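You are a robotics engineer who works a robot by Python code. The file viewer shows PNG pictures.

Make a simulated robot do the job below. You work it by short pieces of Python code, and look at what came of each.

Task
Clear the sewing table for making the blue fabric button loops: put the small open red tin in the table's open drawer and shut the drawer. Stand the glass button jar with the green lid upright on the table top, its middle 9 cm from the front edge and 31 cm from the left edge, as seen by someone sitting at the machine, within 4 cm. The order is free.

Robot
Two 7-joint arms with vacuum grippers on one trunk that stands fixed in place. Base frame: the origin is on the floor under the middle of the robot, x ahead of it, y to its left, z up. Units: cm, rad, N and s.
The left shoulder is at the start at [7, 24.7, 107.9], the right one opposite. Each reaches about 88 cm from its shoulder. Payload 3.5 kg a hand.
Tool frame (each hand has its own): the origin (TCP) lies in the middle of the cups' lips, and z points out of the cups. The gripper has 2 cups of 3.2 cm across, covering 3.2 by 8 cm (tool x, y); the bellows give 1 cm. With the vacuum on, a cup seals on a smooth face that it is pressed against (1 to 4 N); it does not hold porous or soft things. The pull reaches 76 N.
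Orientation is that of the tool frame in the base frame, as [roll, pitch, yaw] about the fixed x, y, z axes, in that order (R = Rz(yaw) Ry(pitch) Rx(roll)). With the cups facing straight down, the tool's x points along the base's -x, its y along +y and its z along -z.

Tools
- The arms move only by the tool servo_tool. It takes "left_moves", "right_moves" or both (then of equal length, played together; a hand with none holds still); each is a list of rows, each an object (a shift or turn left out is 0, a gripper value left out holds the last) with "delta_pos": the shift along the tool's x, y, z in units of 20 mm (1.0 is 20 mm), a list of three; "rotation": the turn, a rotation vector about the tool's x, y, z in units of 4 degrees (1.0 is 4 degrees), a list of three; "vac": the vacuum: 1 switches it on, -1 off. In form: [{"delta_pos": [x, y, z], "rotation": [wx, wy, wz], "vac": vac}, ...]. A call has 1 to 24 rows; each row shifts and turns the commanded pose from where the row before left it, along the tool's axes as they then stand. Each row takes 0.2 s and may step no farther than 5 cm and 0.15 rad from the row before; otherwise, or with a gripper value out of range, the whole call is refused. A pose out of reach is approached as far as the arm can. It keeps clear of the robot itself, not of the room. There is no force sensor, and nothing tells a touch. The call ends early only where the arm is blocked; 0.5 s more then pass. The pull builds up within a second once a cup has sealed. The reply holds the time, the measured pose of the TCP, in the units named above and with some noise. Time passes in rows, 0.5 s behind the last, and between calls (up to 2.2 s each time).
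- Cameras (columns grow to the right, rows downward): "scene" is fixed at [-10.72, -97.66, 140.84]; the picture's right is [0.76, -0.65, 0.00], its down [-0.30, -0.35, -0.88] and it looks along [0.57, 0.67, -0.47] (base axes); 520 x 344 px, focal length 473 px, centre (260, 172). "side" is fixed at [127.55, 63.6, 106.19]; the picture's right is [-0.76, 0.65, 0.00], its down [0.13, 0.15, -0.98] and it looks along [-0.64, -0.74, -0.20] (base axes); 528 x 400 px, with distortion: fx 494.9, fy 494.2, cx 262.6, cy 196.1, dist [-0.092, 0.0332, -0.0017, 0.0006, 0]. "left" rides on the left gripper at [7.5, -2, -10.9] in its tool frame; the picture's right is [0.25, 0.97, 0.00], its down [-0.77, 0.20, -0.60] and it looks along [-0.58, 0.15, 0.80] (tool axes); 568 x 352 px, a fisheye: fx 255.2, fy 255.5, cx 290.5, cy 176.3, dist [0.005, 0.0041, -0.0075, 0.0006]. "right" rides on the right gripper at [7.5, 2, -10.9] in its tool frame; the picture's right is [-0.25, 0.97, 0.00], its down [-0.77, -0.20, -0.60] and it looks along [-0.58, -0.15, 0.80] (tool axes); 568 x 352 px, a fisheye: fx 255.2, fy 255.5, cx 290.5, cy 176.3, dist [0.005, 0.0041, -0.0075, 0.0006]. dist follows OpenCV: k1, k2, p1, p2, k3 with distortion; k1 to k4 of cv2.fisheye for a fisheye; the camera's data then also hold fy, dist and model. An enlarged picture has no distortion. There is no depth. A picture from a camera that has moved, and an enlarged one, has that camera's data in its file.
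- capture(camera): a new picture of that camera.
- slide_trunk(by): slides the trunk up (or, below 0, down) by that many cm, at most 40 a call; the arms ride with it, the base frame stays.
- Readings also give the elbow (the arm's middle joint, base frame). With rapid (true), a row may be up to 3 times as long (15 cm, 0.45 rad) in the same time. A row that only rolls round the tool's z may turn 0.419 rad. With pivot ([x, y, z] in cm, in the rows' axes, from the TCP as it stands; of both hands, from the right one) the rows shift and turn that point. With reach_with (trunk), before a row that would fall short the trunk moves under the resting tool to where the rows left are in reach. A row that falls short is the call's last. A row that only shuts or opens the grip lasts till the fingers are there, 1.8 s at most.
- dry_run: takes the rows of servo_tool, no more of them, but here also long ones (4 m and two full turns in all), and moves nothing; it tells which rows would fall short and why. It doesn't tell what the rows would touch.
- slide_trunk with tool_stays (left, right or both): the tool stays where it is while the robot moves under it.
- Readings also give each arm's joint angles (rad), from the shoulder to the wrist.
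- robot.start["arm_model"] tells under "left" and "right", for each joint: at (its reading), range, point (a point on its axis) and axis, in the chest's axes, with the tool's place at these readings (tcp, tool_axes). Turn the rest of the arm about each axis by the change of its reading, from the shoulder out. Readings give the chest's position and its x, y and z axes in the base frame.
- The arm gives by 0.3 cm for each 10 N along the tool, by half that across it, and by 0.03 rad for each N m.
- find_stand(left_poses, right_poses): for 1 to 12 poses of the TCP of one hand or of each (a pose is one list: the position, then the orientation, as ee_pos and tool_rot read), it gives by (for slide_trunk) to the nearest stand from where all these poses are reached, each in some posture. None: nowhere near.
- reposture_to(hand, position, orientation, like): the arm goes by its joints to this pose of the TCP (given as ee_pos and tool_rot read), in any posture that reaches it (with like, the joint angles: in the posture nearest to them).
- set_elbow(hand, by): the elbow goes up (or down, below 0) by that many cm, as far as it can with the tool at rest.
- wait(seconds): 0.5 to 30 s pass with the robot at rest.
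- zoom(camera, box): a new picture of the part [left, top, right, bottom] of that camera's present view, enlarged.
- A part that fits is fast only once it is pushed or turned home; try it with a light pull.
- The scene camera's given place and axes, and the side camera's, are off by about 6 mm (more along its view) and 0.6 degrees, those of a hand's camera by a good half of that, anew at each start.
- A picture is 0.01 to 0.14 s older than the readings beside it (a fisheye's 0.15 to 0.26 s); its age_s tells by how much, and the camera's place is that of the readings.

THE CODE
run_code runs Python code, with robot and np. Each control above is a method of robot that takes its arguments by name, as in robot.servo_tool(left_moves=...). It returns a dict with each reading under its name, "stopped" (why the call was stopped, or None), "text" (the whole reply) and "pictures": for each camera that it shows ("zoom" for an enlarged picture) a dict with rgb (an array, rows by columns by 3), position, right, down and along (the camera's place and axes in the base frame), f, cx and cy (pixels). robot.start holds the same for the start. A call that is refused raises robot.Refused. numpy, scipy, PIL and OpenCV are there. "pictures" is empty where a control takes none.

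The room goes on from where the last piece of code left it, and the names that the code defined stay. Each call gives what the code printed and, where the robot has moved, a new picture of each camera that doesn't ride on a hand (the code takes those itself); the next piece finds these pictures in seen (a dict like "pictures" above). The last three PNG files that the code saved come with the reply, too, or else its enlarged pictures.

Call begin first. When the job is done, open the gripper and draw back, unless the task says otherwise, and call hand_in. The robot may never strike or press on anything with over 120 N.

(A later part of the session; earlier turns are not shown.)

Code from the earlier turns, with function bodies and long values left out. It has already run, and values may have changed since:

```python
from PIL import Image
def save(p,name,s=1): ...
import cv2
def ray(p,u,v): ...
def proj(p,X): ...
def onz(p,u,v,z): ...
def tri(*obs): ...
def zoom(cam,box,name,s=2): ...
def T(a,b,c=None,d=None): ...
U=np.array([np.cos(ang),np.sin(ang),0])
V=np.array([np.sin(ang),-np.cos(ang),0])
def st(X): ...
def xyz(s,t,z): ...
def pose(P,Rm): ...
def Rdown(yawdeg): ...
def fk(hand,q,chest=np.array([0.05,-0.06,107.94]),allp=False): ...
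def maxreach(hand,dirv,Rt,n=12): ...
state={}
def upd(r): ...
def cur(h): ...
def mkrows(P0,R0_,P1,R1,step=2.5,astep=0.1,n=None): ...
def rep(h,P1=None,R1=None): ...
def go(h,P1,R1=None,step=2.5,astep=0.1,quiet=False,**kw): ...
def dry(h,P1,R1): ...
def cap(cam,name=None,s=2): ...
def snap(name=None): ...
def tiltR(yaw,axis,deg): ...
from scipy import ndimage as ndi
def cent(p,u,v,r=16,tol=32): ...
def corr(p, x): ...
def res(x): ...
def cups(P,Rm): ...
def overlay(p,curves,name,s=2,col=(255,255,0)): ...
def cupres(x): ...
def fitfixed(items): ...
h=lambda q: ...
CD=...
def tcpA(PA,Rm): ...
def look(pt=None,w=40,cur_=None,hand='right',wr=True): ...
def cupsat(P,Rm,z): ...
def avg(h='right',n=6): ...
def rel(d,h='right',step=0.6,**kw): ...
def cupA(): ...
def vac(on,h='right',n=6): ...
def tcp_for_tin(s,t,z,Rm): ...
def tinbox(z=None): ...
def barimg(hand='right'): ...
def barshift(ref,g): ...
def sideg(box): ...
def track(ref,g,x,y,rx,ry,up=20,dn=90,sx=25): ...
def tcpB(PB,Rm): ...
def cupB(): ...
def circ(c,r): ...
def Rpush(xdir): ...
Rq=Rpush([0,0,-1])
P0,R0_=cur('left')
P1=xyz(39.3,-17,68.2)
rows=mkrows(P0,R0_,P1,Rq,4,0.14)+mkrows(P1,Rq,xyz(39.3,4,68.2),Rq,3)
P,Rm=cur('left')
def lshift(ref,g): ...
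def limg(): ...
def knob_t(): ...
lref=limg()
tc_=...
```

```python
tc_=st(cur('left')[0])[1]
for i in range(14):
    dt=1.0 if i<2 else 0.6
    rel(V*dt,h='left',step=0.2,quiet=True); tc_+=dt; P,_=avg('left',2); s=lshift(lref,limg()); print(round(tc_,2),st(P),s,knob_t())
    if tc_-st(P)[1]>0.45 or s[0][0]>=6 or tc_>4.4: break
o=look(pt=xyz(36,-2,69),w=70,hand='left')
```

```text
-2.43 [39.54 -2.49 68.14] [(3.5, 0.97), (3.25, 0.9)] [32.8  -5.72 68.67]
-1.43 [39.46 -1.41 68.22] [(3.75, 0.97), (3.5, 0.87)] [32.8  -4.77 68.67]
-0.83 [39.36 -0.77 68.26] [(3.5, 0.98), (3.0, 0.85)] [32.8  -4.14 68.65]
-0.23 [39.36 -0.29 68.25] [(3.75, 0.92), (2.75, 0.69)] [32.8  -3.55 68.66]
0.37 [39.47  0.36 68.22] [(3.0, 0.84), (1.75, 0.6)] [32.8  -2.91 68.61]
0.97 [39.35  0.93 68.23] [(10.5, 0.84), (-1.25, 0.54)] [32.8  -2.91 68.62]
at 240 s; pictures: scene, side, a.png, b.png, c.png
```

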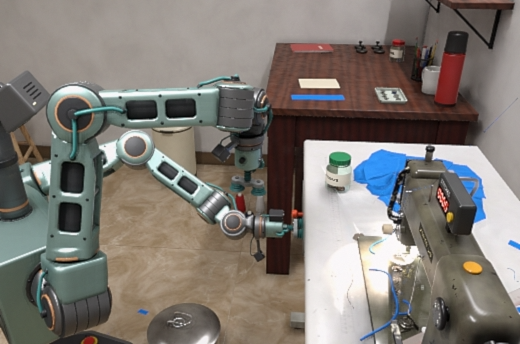

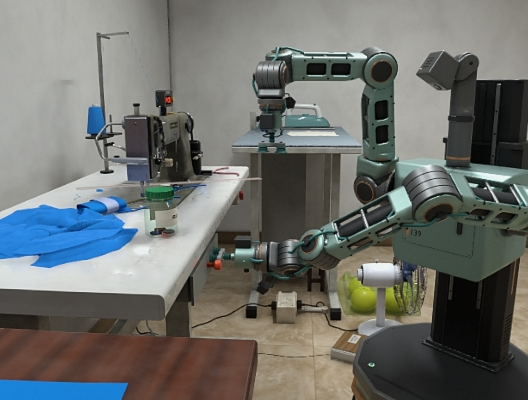

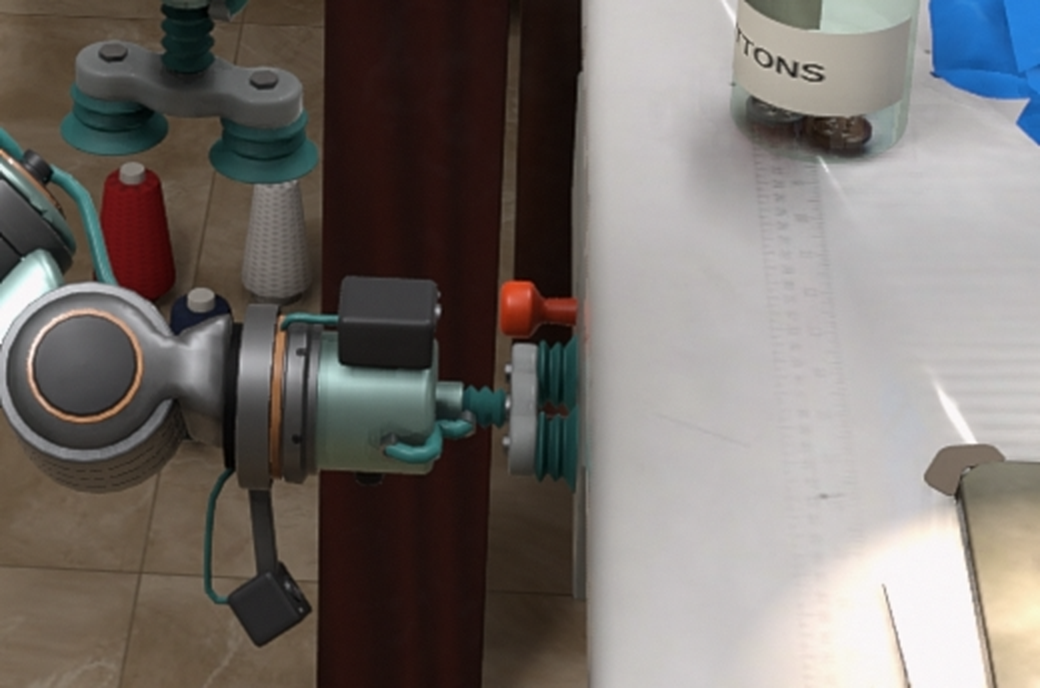

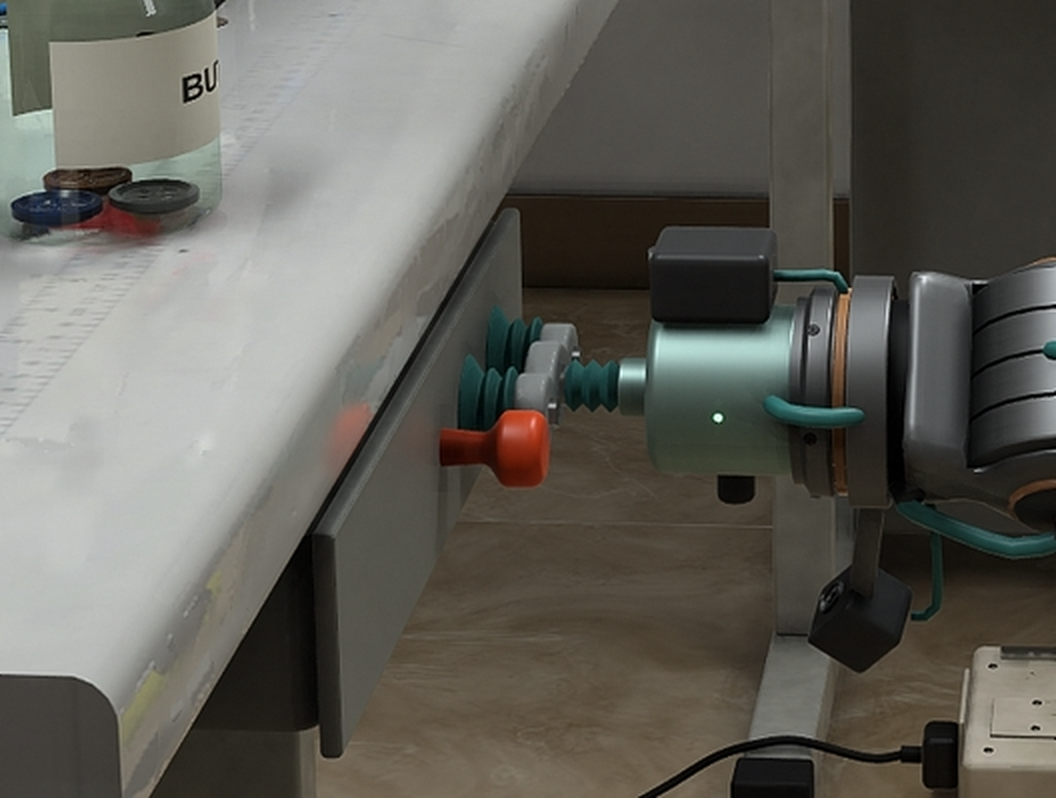

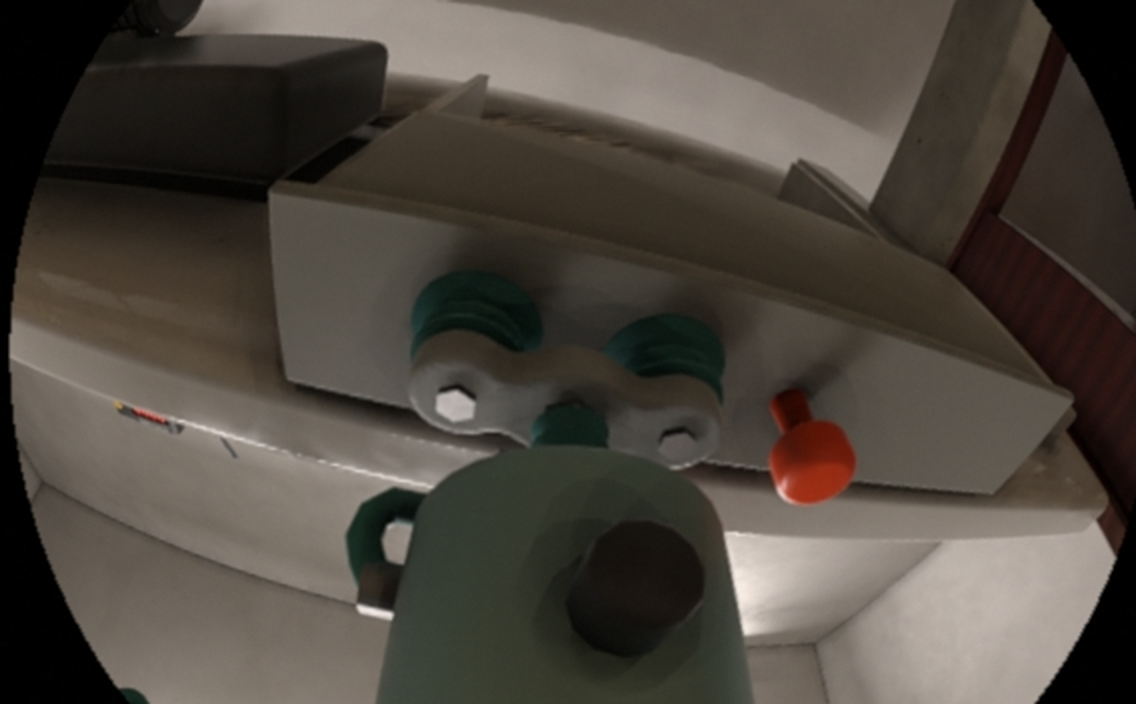

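```python
rel(V*0.35,h='left',step=0.12); P,_=avg('left',2); print(st(P),knob_t())
rel(-V*2.0,h='left',step=0.25); print(knob_t())
go('left',xyz(39.3,-14,68.2),Rq,step=1.2); upd(robot.wait(seconds=2)); print(knob_t())
o=look(pt=xyz(33,-1,72),w=75,hand='left')
```

```text
left pos [ 66.48 -26.77  68.21] st [39.38  1.24 68.21] err [-0.06  0.01 -0.02] aerr 0.2 q [ 1.87 -0.29  0.78  1.2  -0.26  0.67 -0.83] chest 77.02 stopped None
[39.38  1.24 68.21] [32.8  -2.91 68.62]
left pos [ 65.22 -25.49  68.05] st [39.36 -0.56 68.05] err [ 0.16 -0.13 -0.16] aerr 0.2 q [ 1.9  -0.26  0.77  1.3  -0.28  0.72 -0.84] chest 77.02 stopped None
[32.8  -2.87 68.61]
left pos [ 55.76 -15.94  68.34] st [ 39.28 -14.    68.34] err [0.02 0.02 0.14] aerr 0.3 q [ 2.11 -0.12  0.63  1.88 -0.6   1.04 -1.02] chest 76.8 stopped None
[32.8  -2.87 68.61]
at 249 s; pictures: scene, side, a.png, b.png, c.png
```

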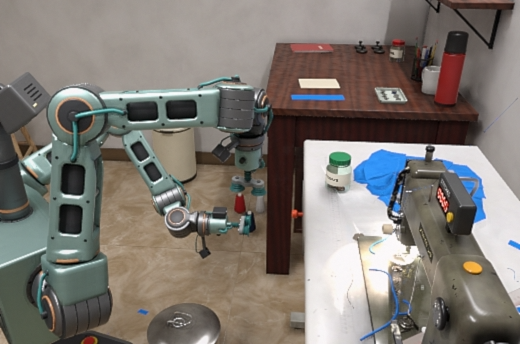

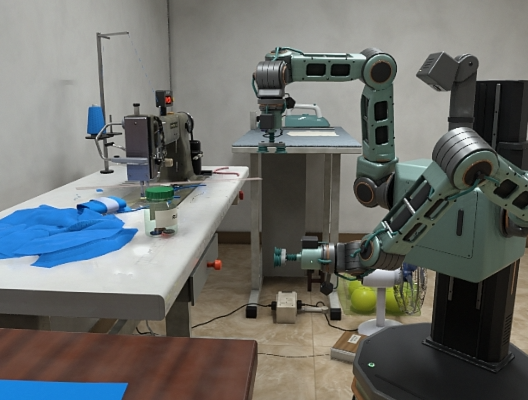

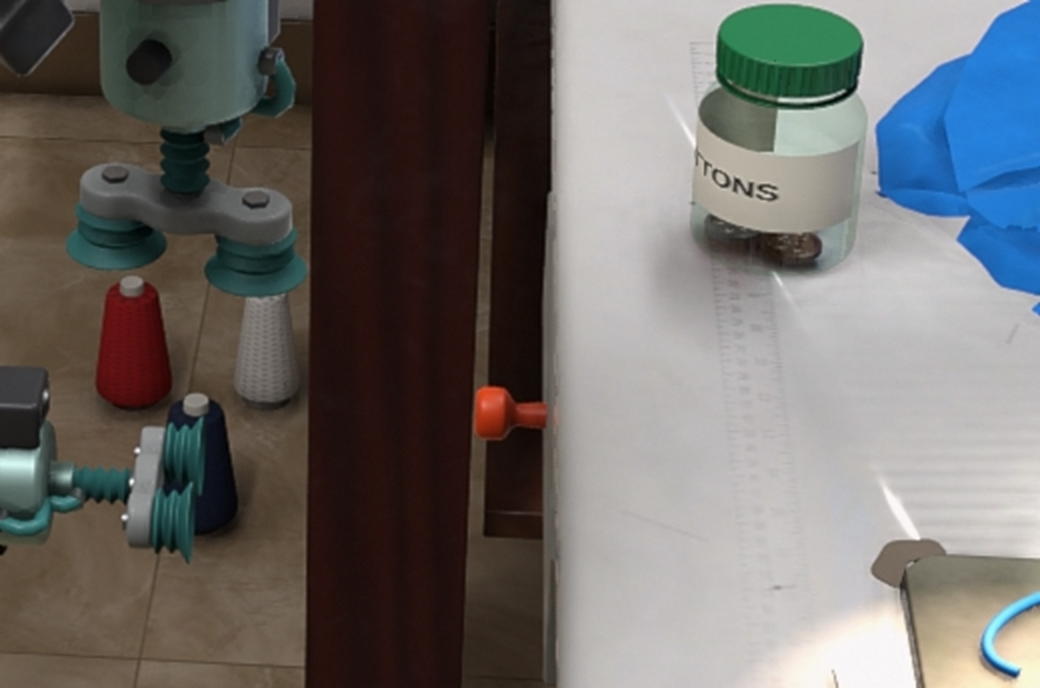

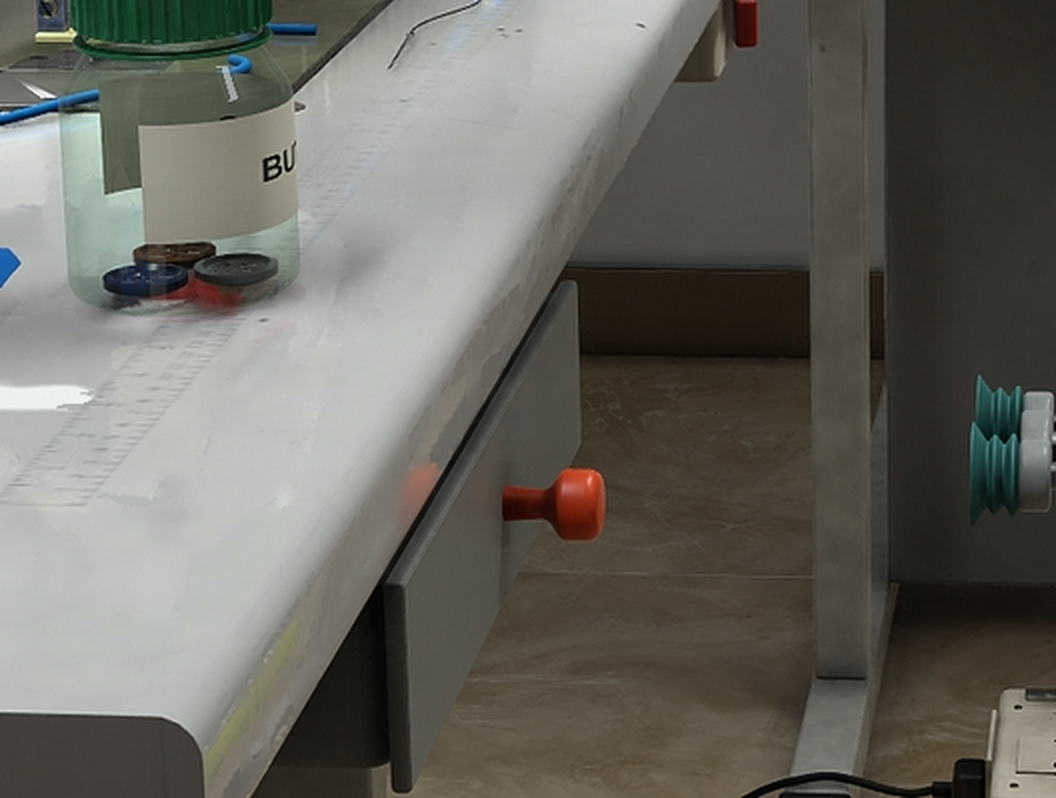

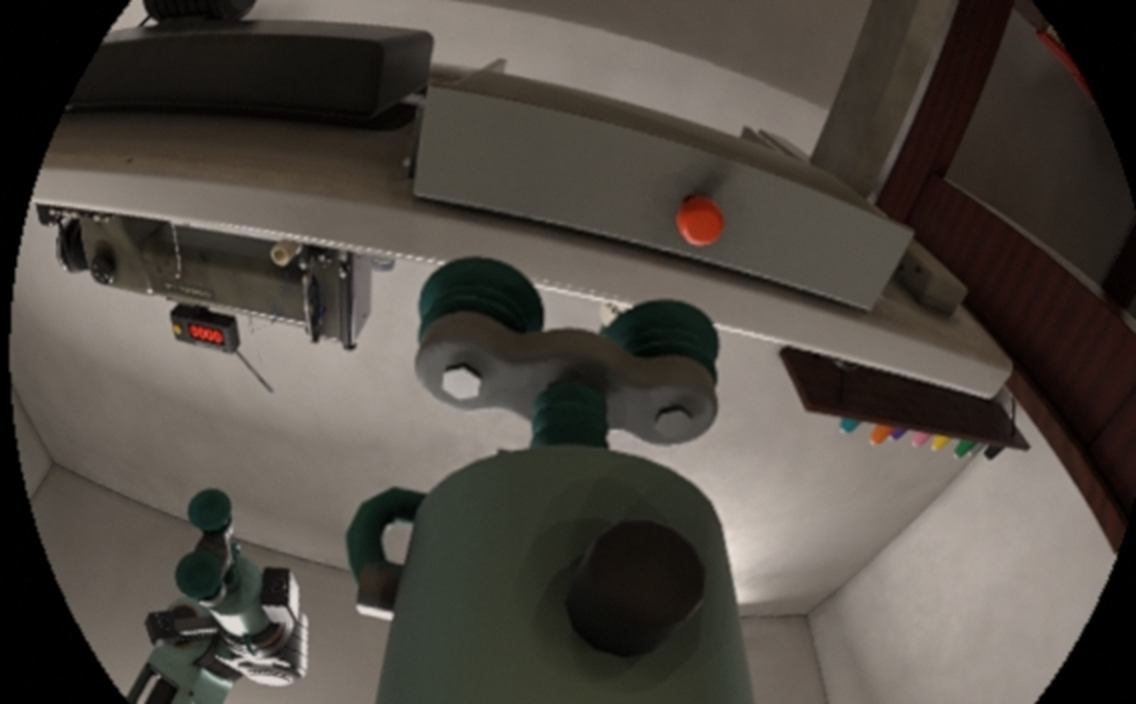

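```python
La=o['wr']; za=robot.zoom(camera='left',box=[170,10,290,120])['pictures']['zoom']; save(za,'a.png',1.6)
go('left',xyz(53,-8,67),Rq,step=1.5); upd(robot.wait(seconds=0.6))
Lb=cap('left','b.png')
u,v=proj(Lb,xyz(47,4,69))[0]
zb=robot.zoom(camera='left',box=[int(u-70),int(max(0,v-75)),int(u+70),int(v+55)])['pictures']['zoom']
im=np.clip((zb['rgb']/255.)**0.6*255,0,255).astype(np.uint8); Image.fromarray(im).resize((im.shape[1]*2,im.shape[0]*2)).save('c.png')
```

```text
left pos [ 50.28 -29.98  67.03] st [53.09 -7.97 67.03] err [-0.04 -0.08  0.03] aerr 0.1 q [ 1.89 -0.32  1.    1.64 -0.13  1.1  -0.96] chest 76.92 stopped None
at 252 s; pictures: scene, side, a.png, b.png, c.png
```

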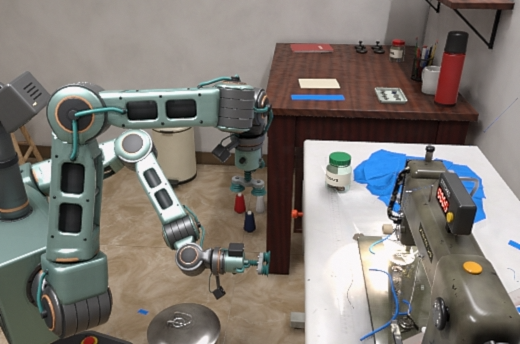

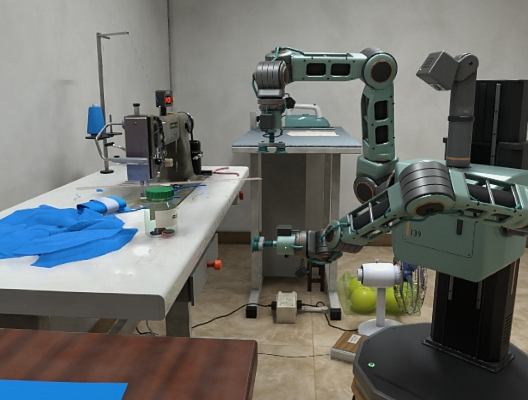

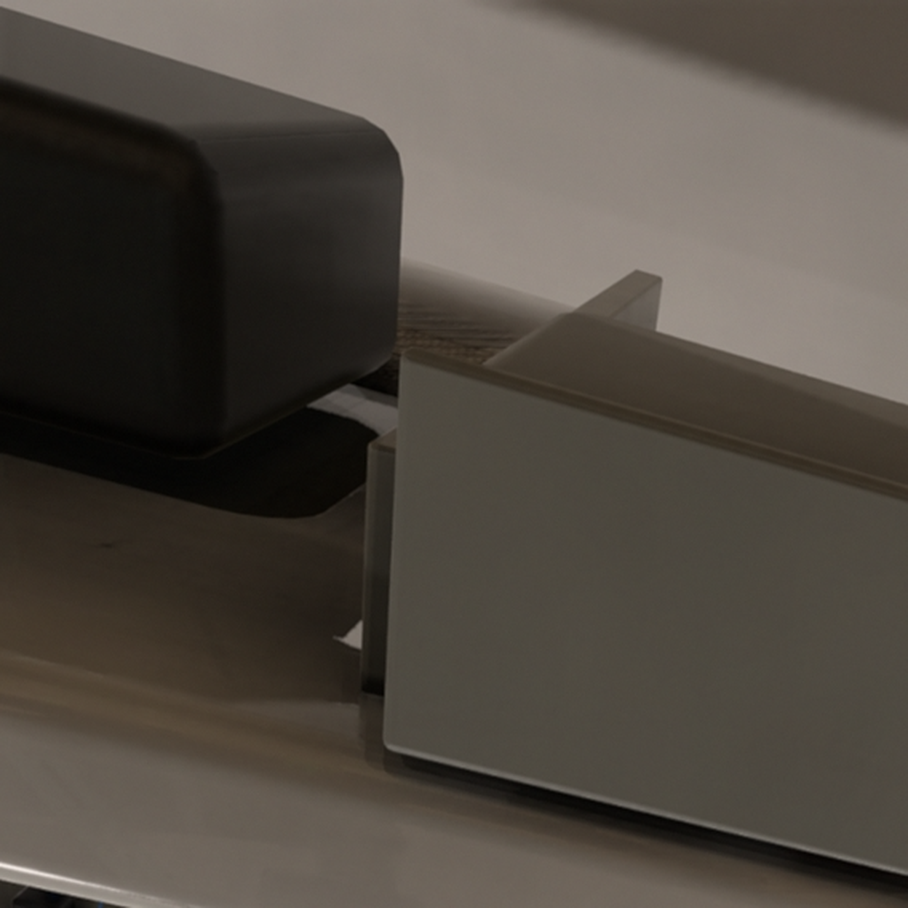

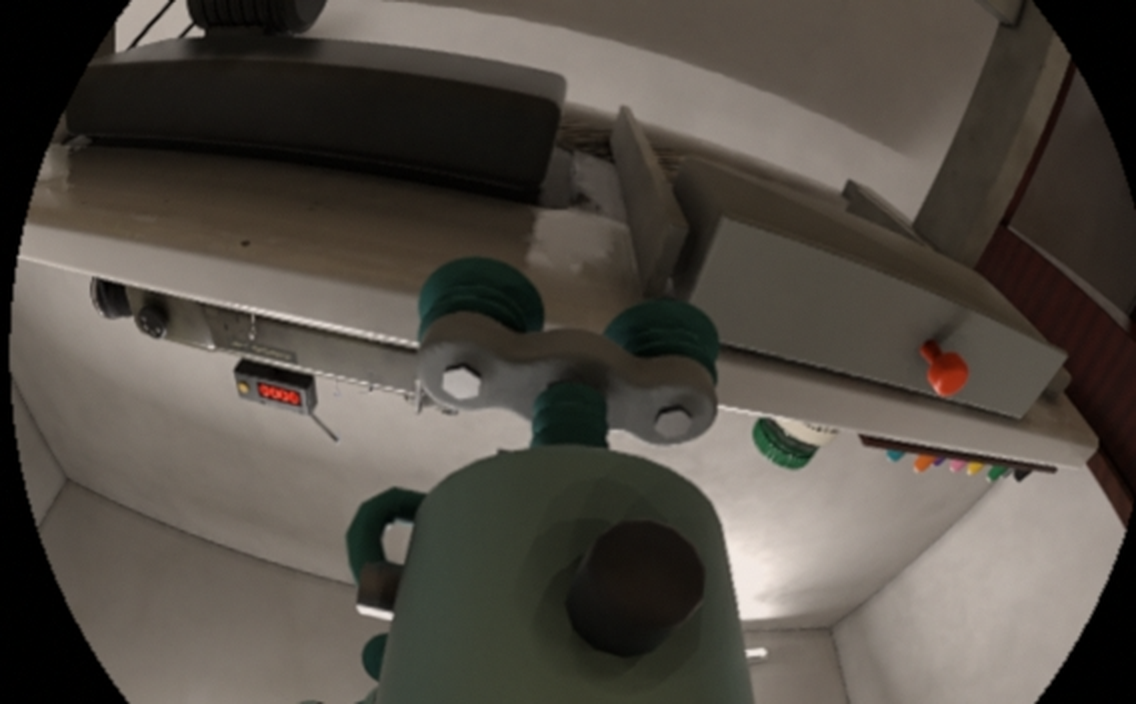

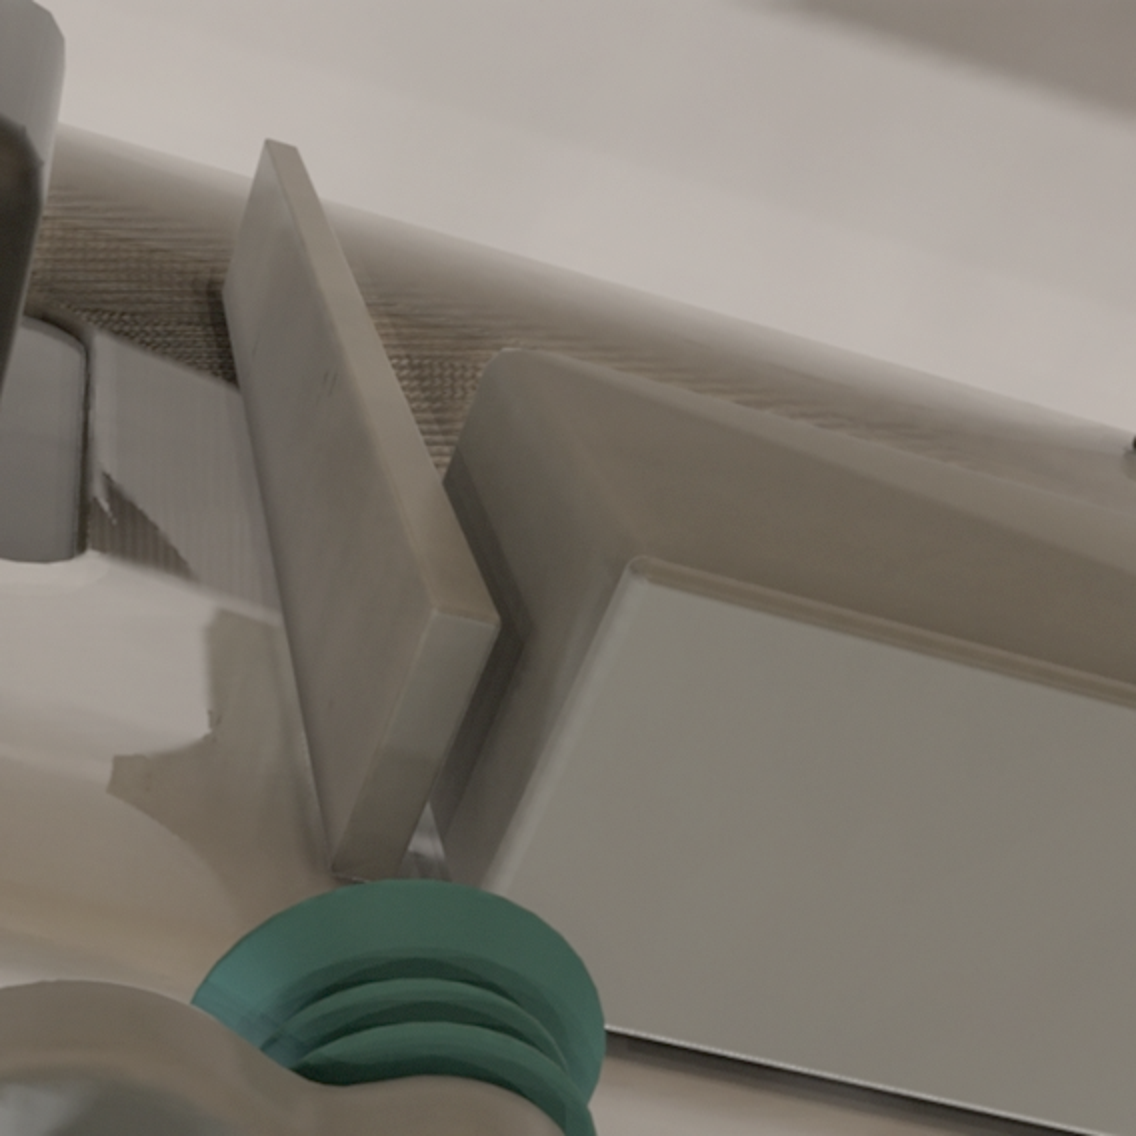

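```python
for nm,a,b in (('runner front bottom',(372,447),(436,612)),('runner front top',(362,692),(333,875)),('runner back',(638,271),(267,140)),('panel corner',(402,360),(634,575)),('box back',(565,315),(505,350))):
    X,e=tri((za,a[0]/1.6,a[1]/1.6),(zb,b[0]/2,b[1]/2)); print(nm,st(X),e)
go('left',xyz(40,-16,68.2),Rq,step=1.5)
```

```text
runner front bottom [48.69  3.12 67.47] [0.03, 0.03]
runner front top [48.69  3.12 71.65] [0.02, 0.02]
runner back [48.75 36.2  67.34] [0.04, 0.04]
panel corner [47.54  0.19 65.48] [0.01, 0.01]
box back [46.99 10.83 65.76] [0.01, 0.01]
left pos [ 53.87 -15.01  68.13] st [ 39.95 -15.99  68.13] err [ 0.04  0.03 -0.07] aerr 0.1 q [ 2.16 -0.17  0.55  1.94 -0.72  1.09 -1.05] chest 76.89 stopped None
at 255 s; pictures: scene, side
```

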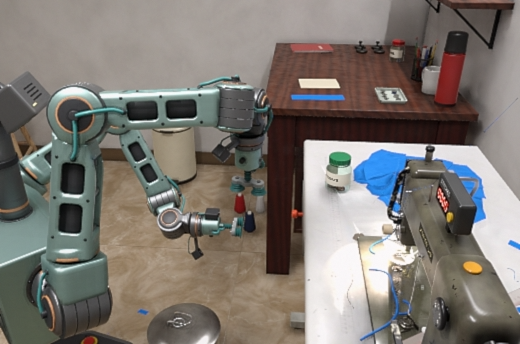

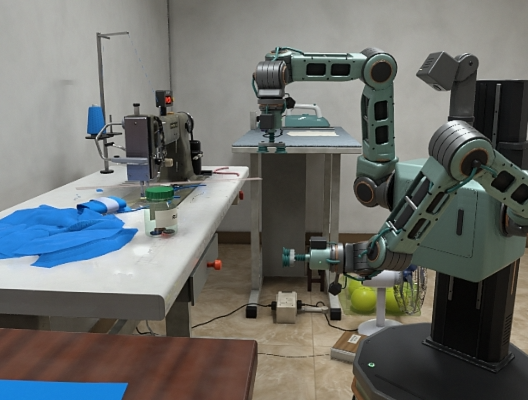

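```python
go('left',xyz(39.3,-1.2,68.2),Rq,step=1.0); avg('left',4); tc_=st(cur('left')[0])[1]
for tt in (0.9,1.3,1.6):
    rel(V*(tt-tc_),h='left',step=0.15,quiet=True); tc_=tt; P,_=avg('left',3); print(tt,st(P),knob_t())
    if tt-st(P)[1]>0.4: break
rel(-V*2.5,h='left',step=0.25)
go('left',xyz(39.3,-18,68.2),Rq,step=1.2); print(knob_t())
vac(False,h='left',n=1); vac(False,h='right',n=1)
upd(robot.slide_trunk(by=14)); rep('left'); rep('right')
upd(robot.wait(seconds=2)); print(knob_t())
o=look(pt=xyz(30,4,76),w=85,hand='right',cur_=[circ(xyz(30.4,9.2,85.6),2.9)])
# measure the jar
def lidc(p):
    im=p['rgb'].astype(float); return im
for cam in('scene','side'):
    p=o[cam]; print(cam,proj(p,xyz(30.4,9.2,85.6))*2)
```

```text
left pos [ 64.81 -24.99  68.1 ] st [39.3 -1.2 68.1] err [ 0.   0.  -0.1] aerr 0.2 q [ 1.93 -0.26  0.75  1.33 -0.28  0.74 -0.81] chest 76.91 stopped None
0.9 [39.22  0.85 68.28] [32.8  -2.91 68.62]
1.3 [39.35  1.13 68.31] [32.8  -2.91 68.62]
1.6 [39.36  1.2  68.31] [32.8  -2.91 68.62]
left pos [ 65.13 -25.24  68.08] st [39.25 -0.8  68.08] err [ 0.43 -0.27 -0.23] aerr 0.1 q [ 1.9  -0.24  0.79  1.32 -0.28  0.72 -0.87] chest 76.77 stopped None
left pos [ 52.81 -13.06  68.27] st [ 39.32 -18.12  68.27] err [-0.1   0.07  0.07] aerr 0.0 q [ 2.14 -0.13  0.53  2.01 -0.88  1.1  -1.23] chest 76.97 stopped None
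[32.8  -2.87 68.6 ]
left pos [ 52.83 -13.25  82.17] st [ 39.44 -17.97  82.17] q [ 2.13 -0.12  0.53  2.01 -0.88  1.1  -1.24] chest 90.99 stopped None
right pos [ 43.86 -29.98 103.9 ] st [ 57.62 -12.52 103.9 ] q [ 2.96 -0.19 -0.61  1.66 -1.14 -1.28  0.01] chest 90.99 stopped None
[32.8  -2.83 68.61]
scene [[647.92 169.12]]
side [[372.66 117.09]]
at 281 s; pictures: scene, side, a.png, b.png, c.png
```

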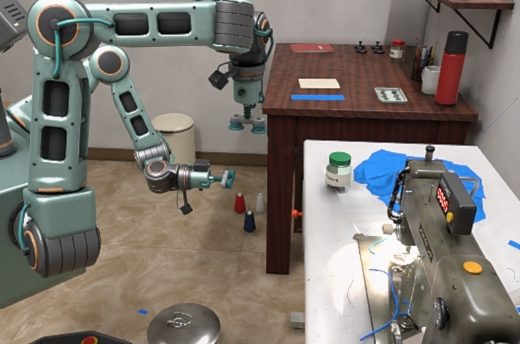

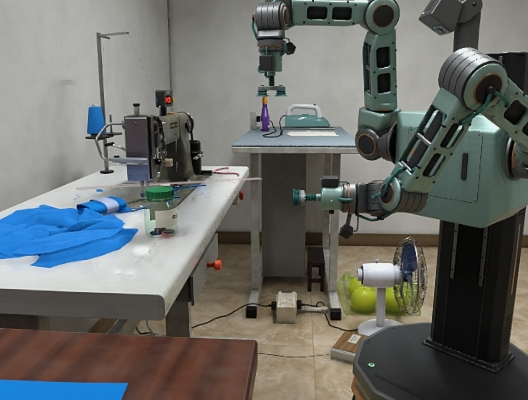

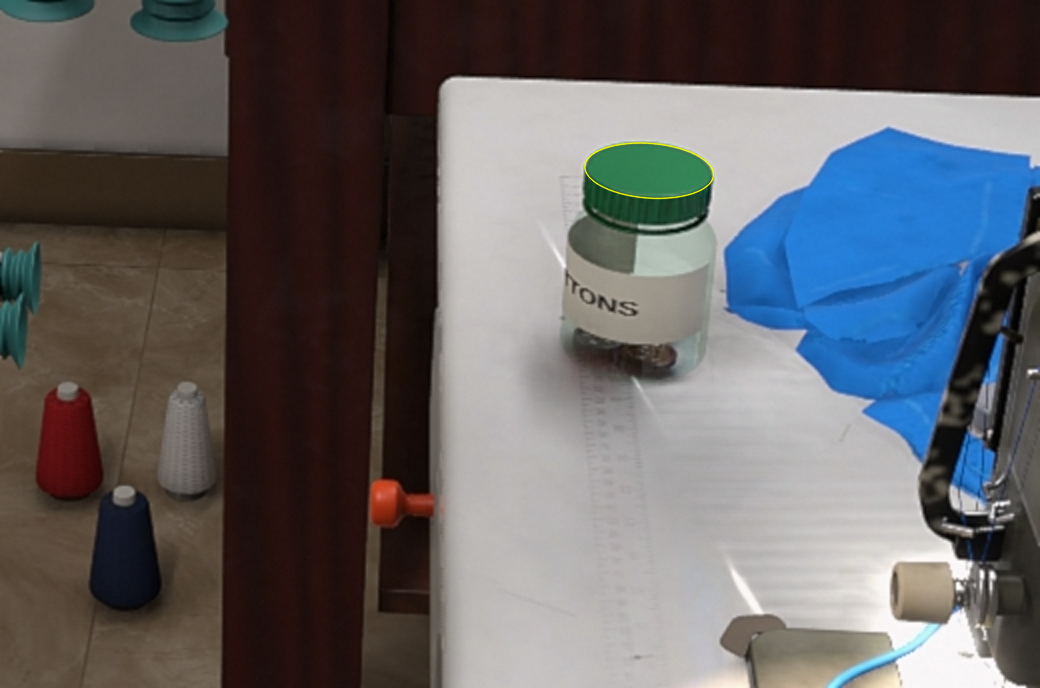

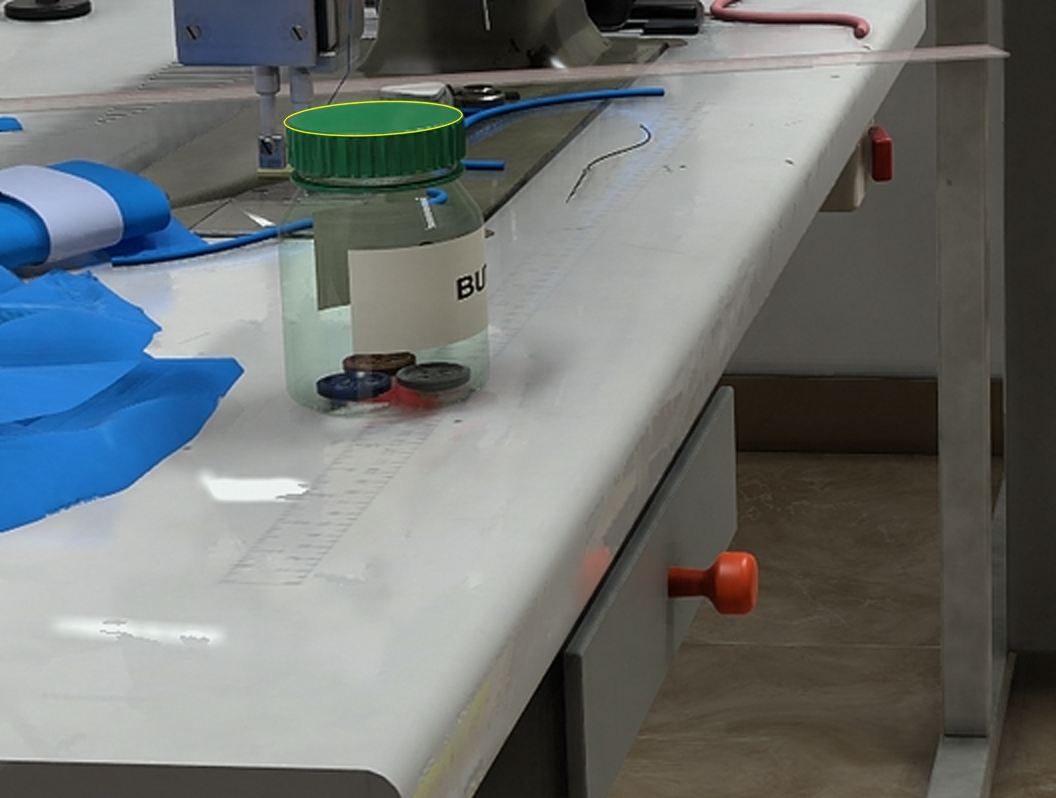

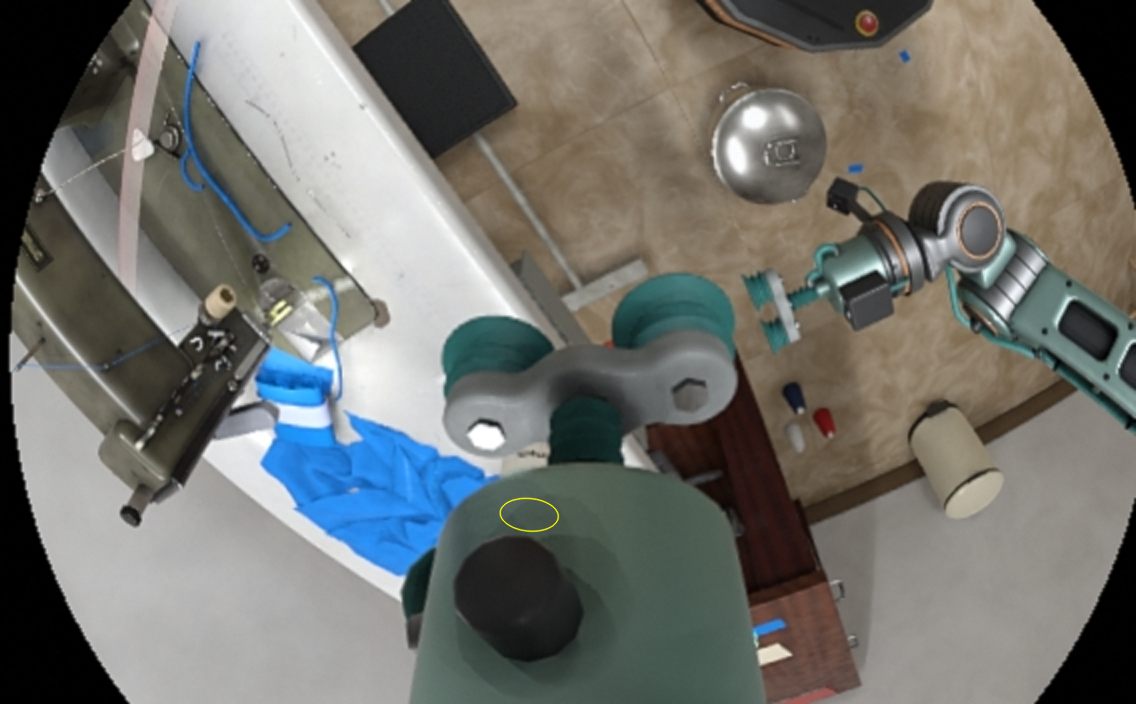

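Request:
hand_in()

```text
Handed in.
```

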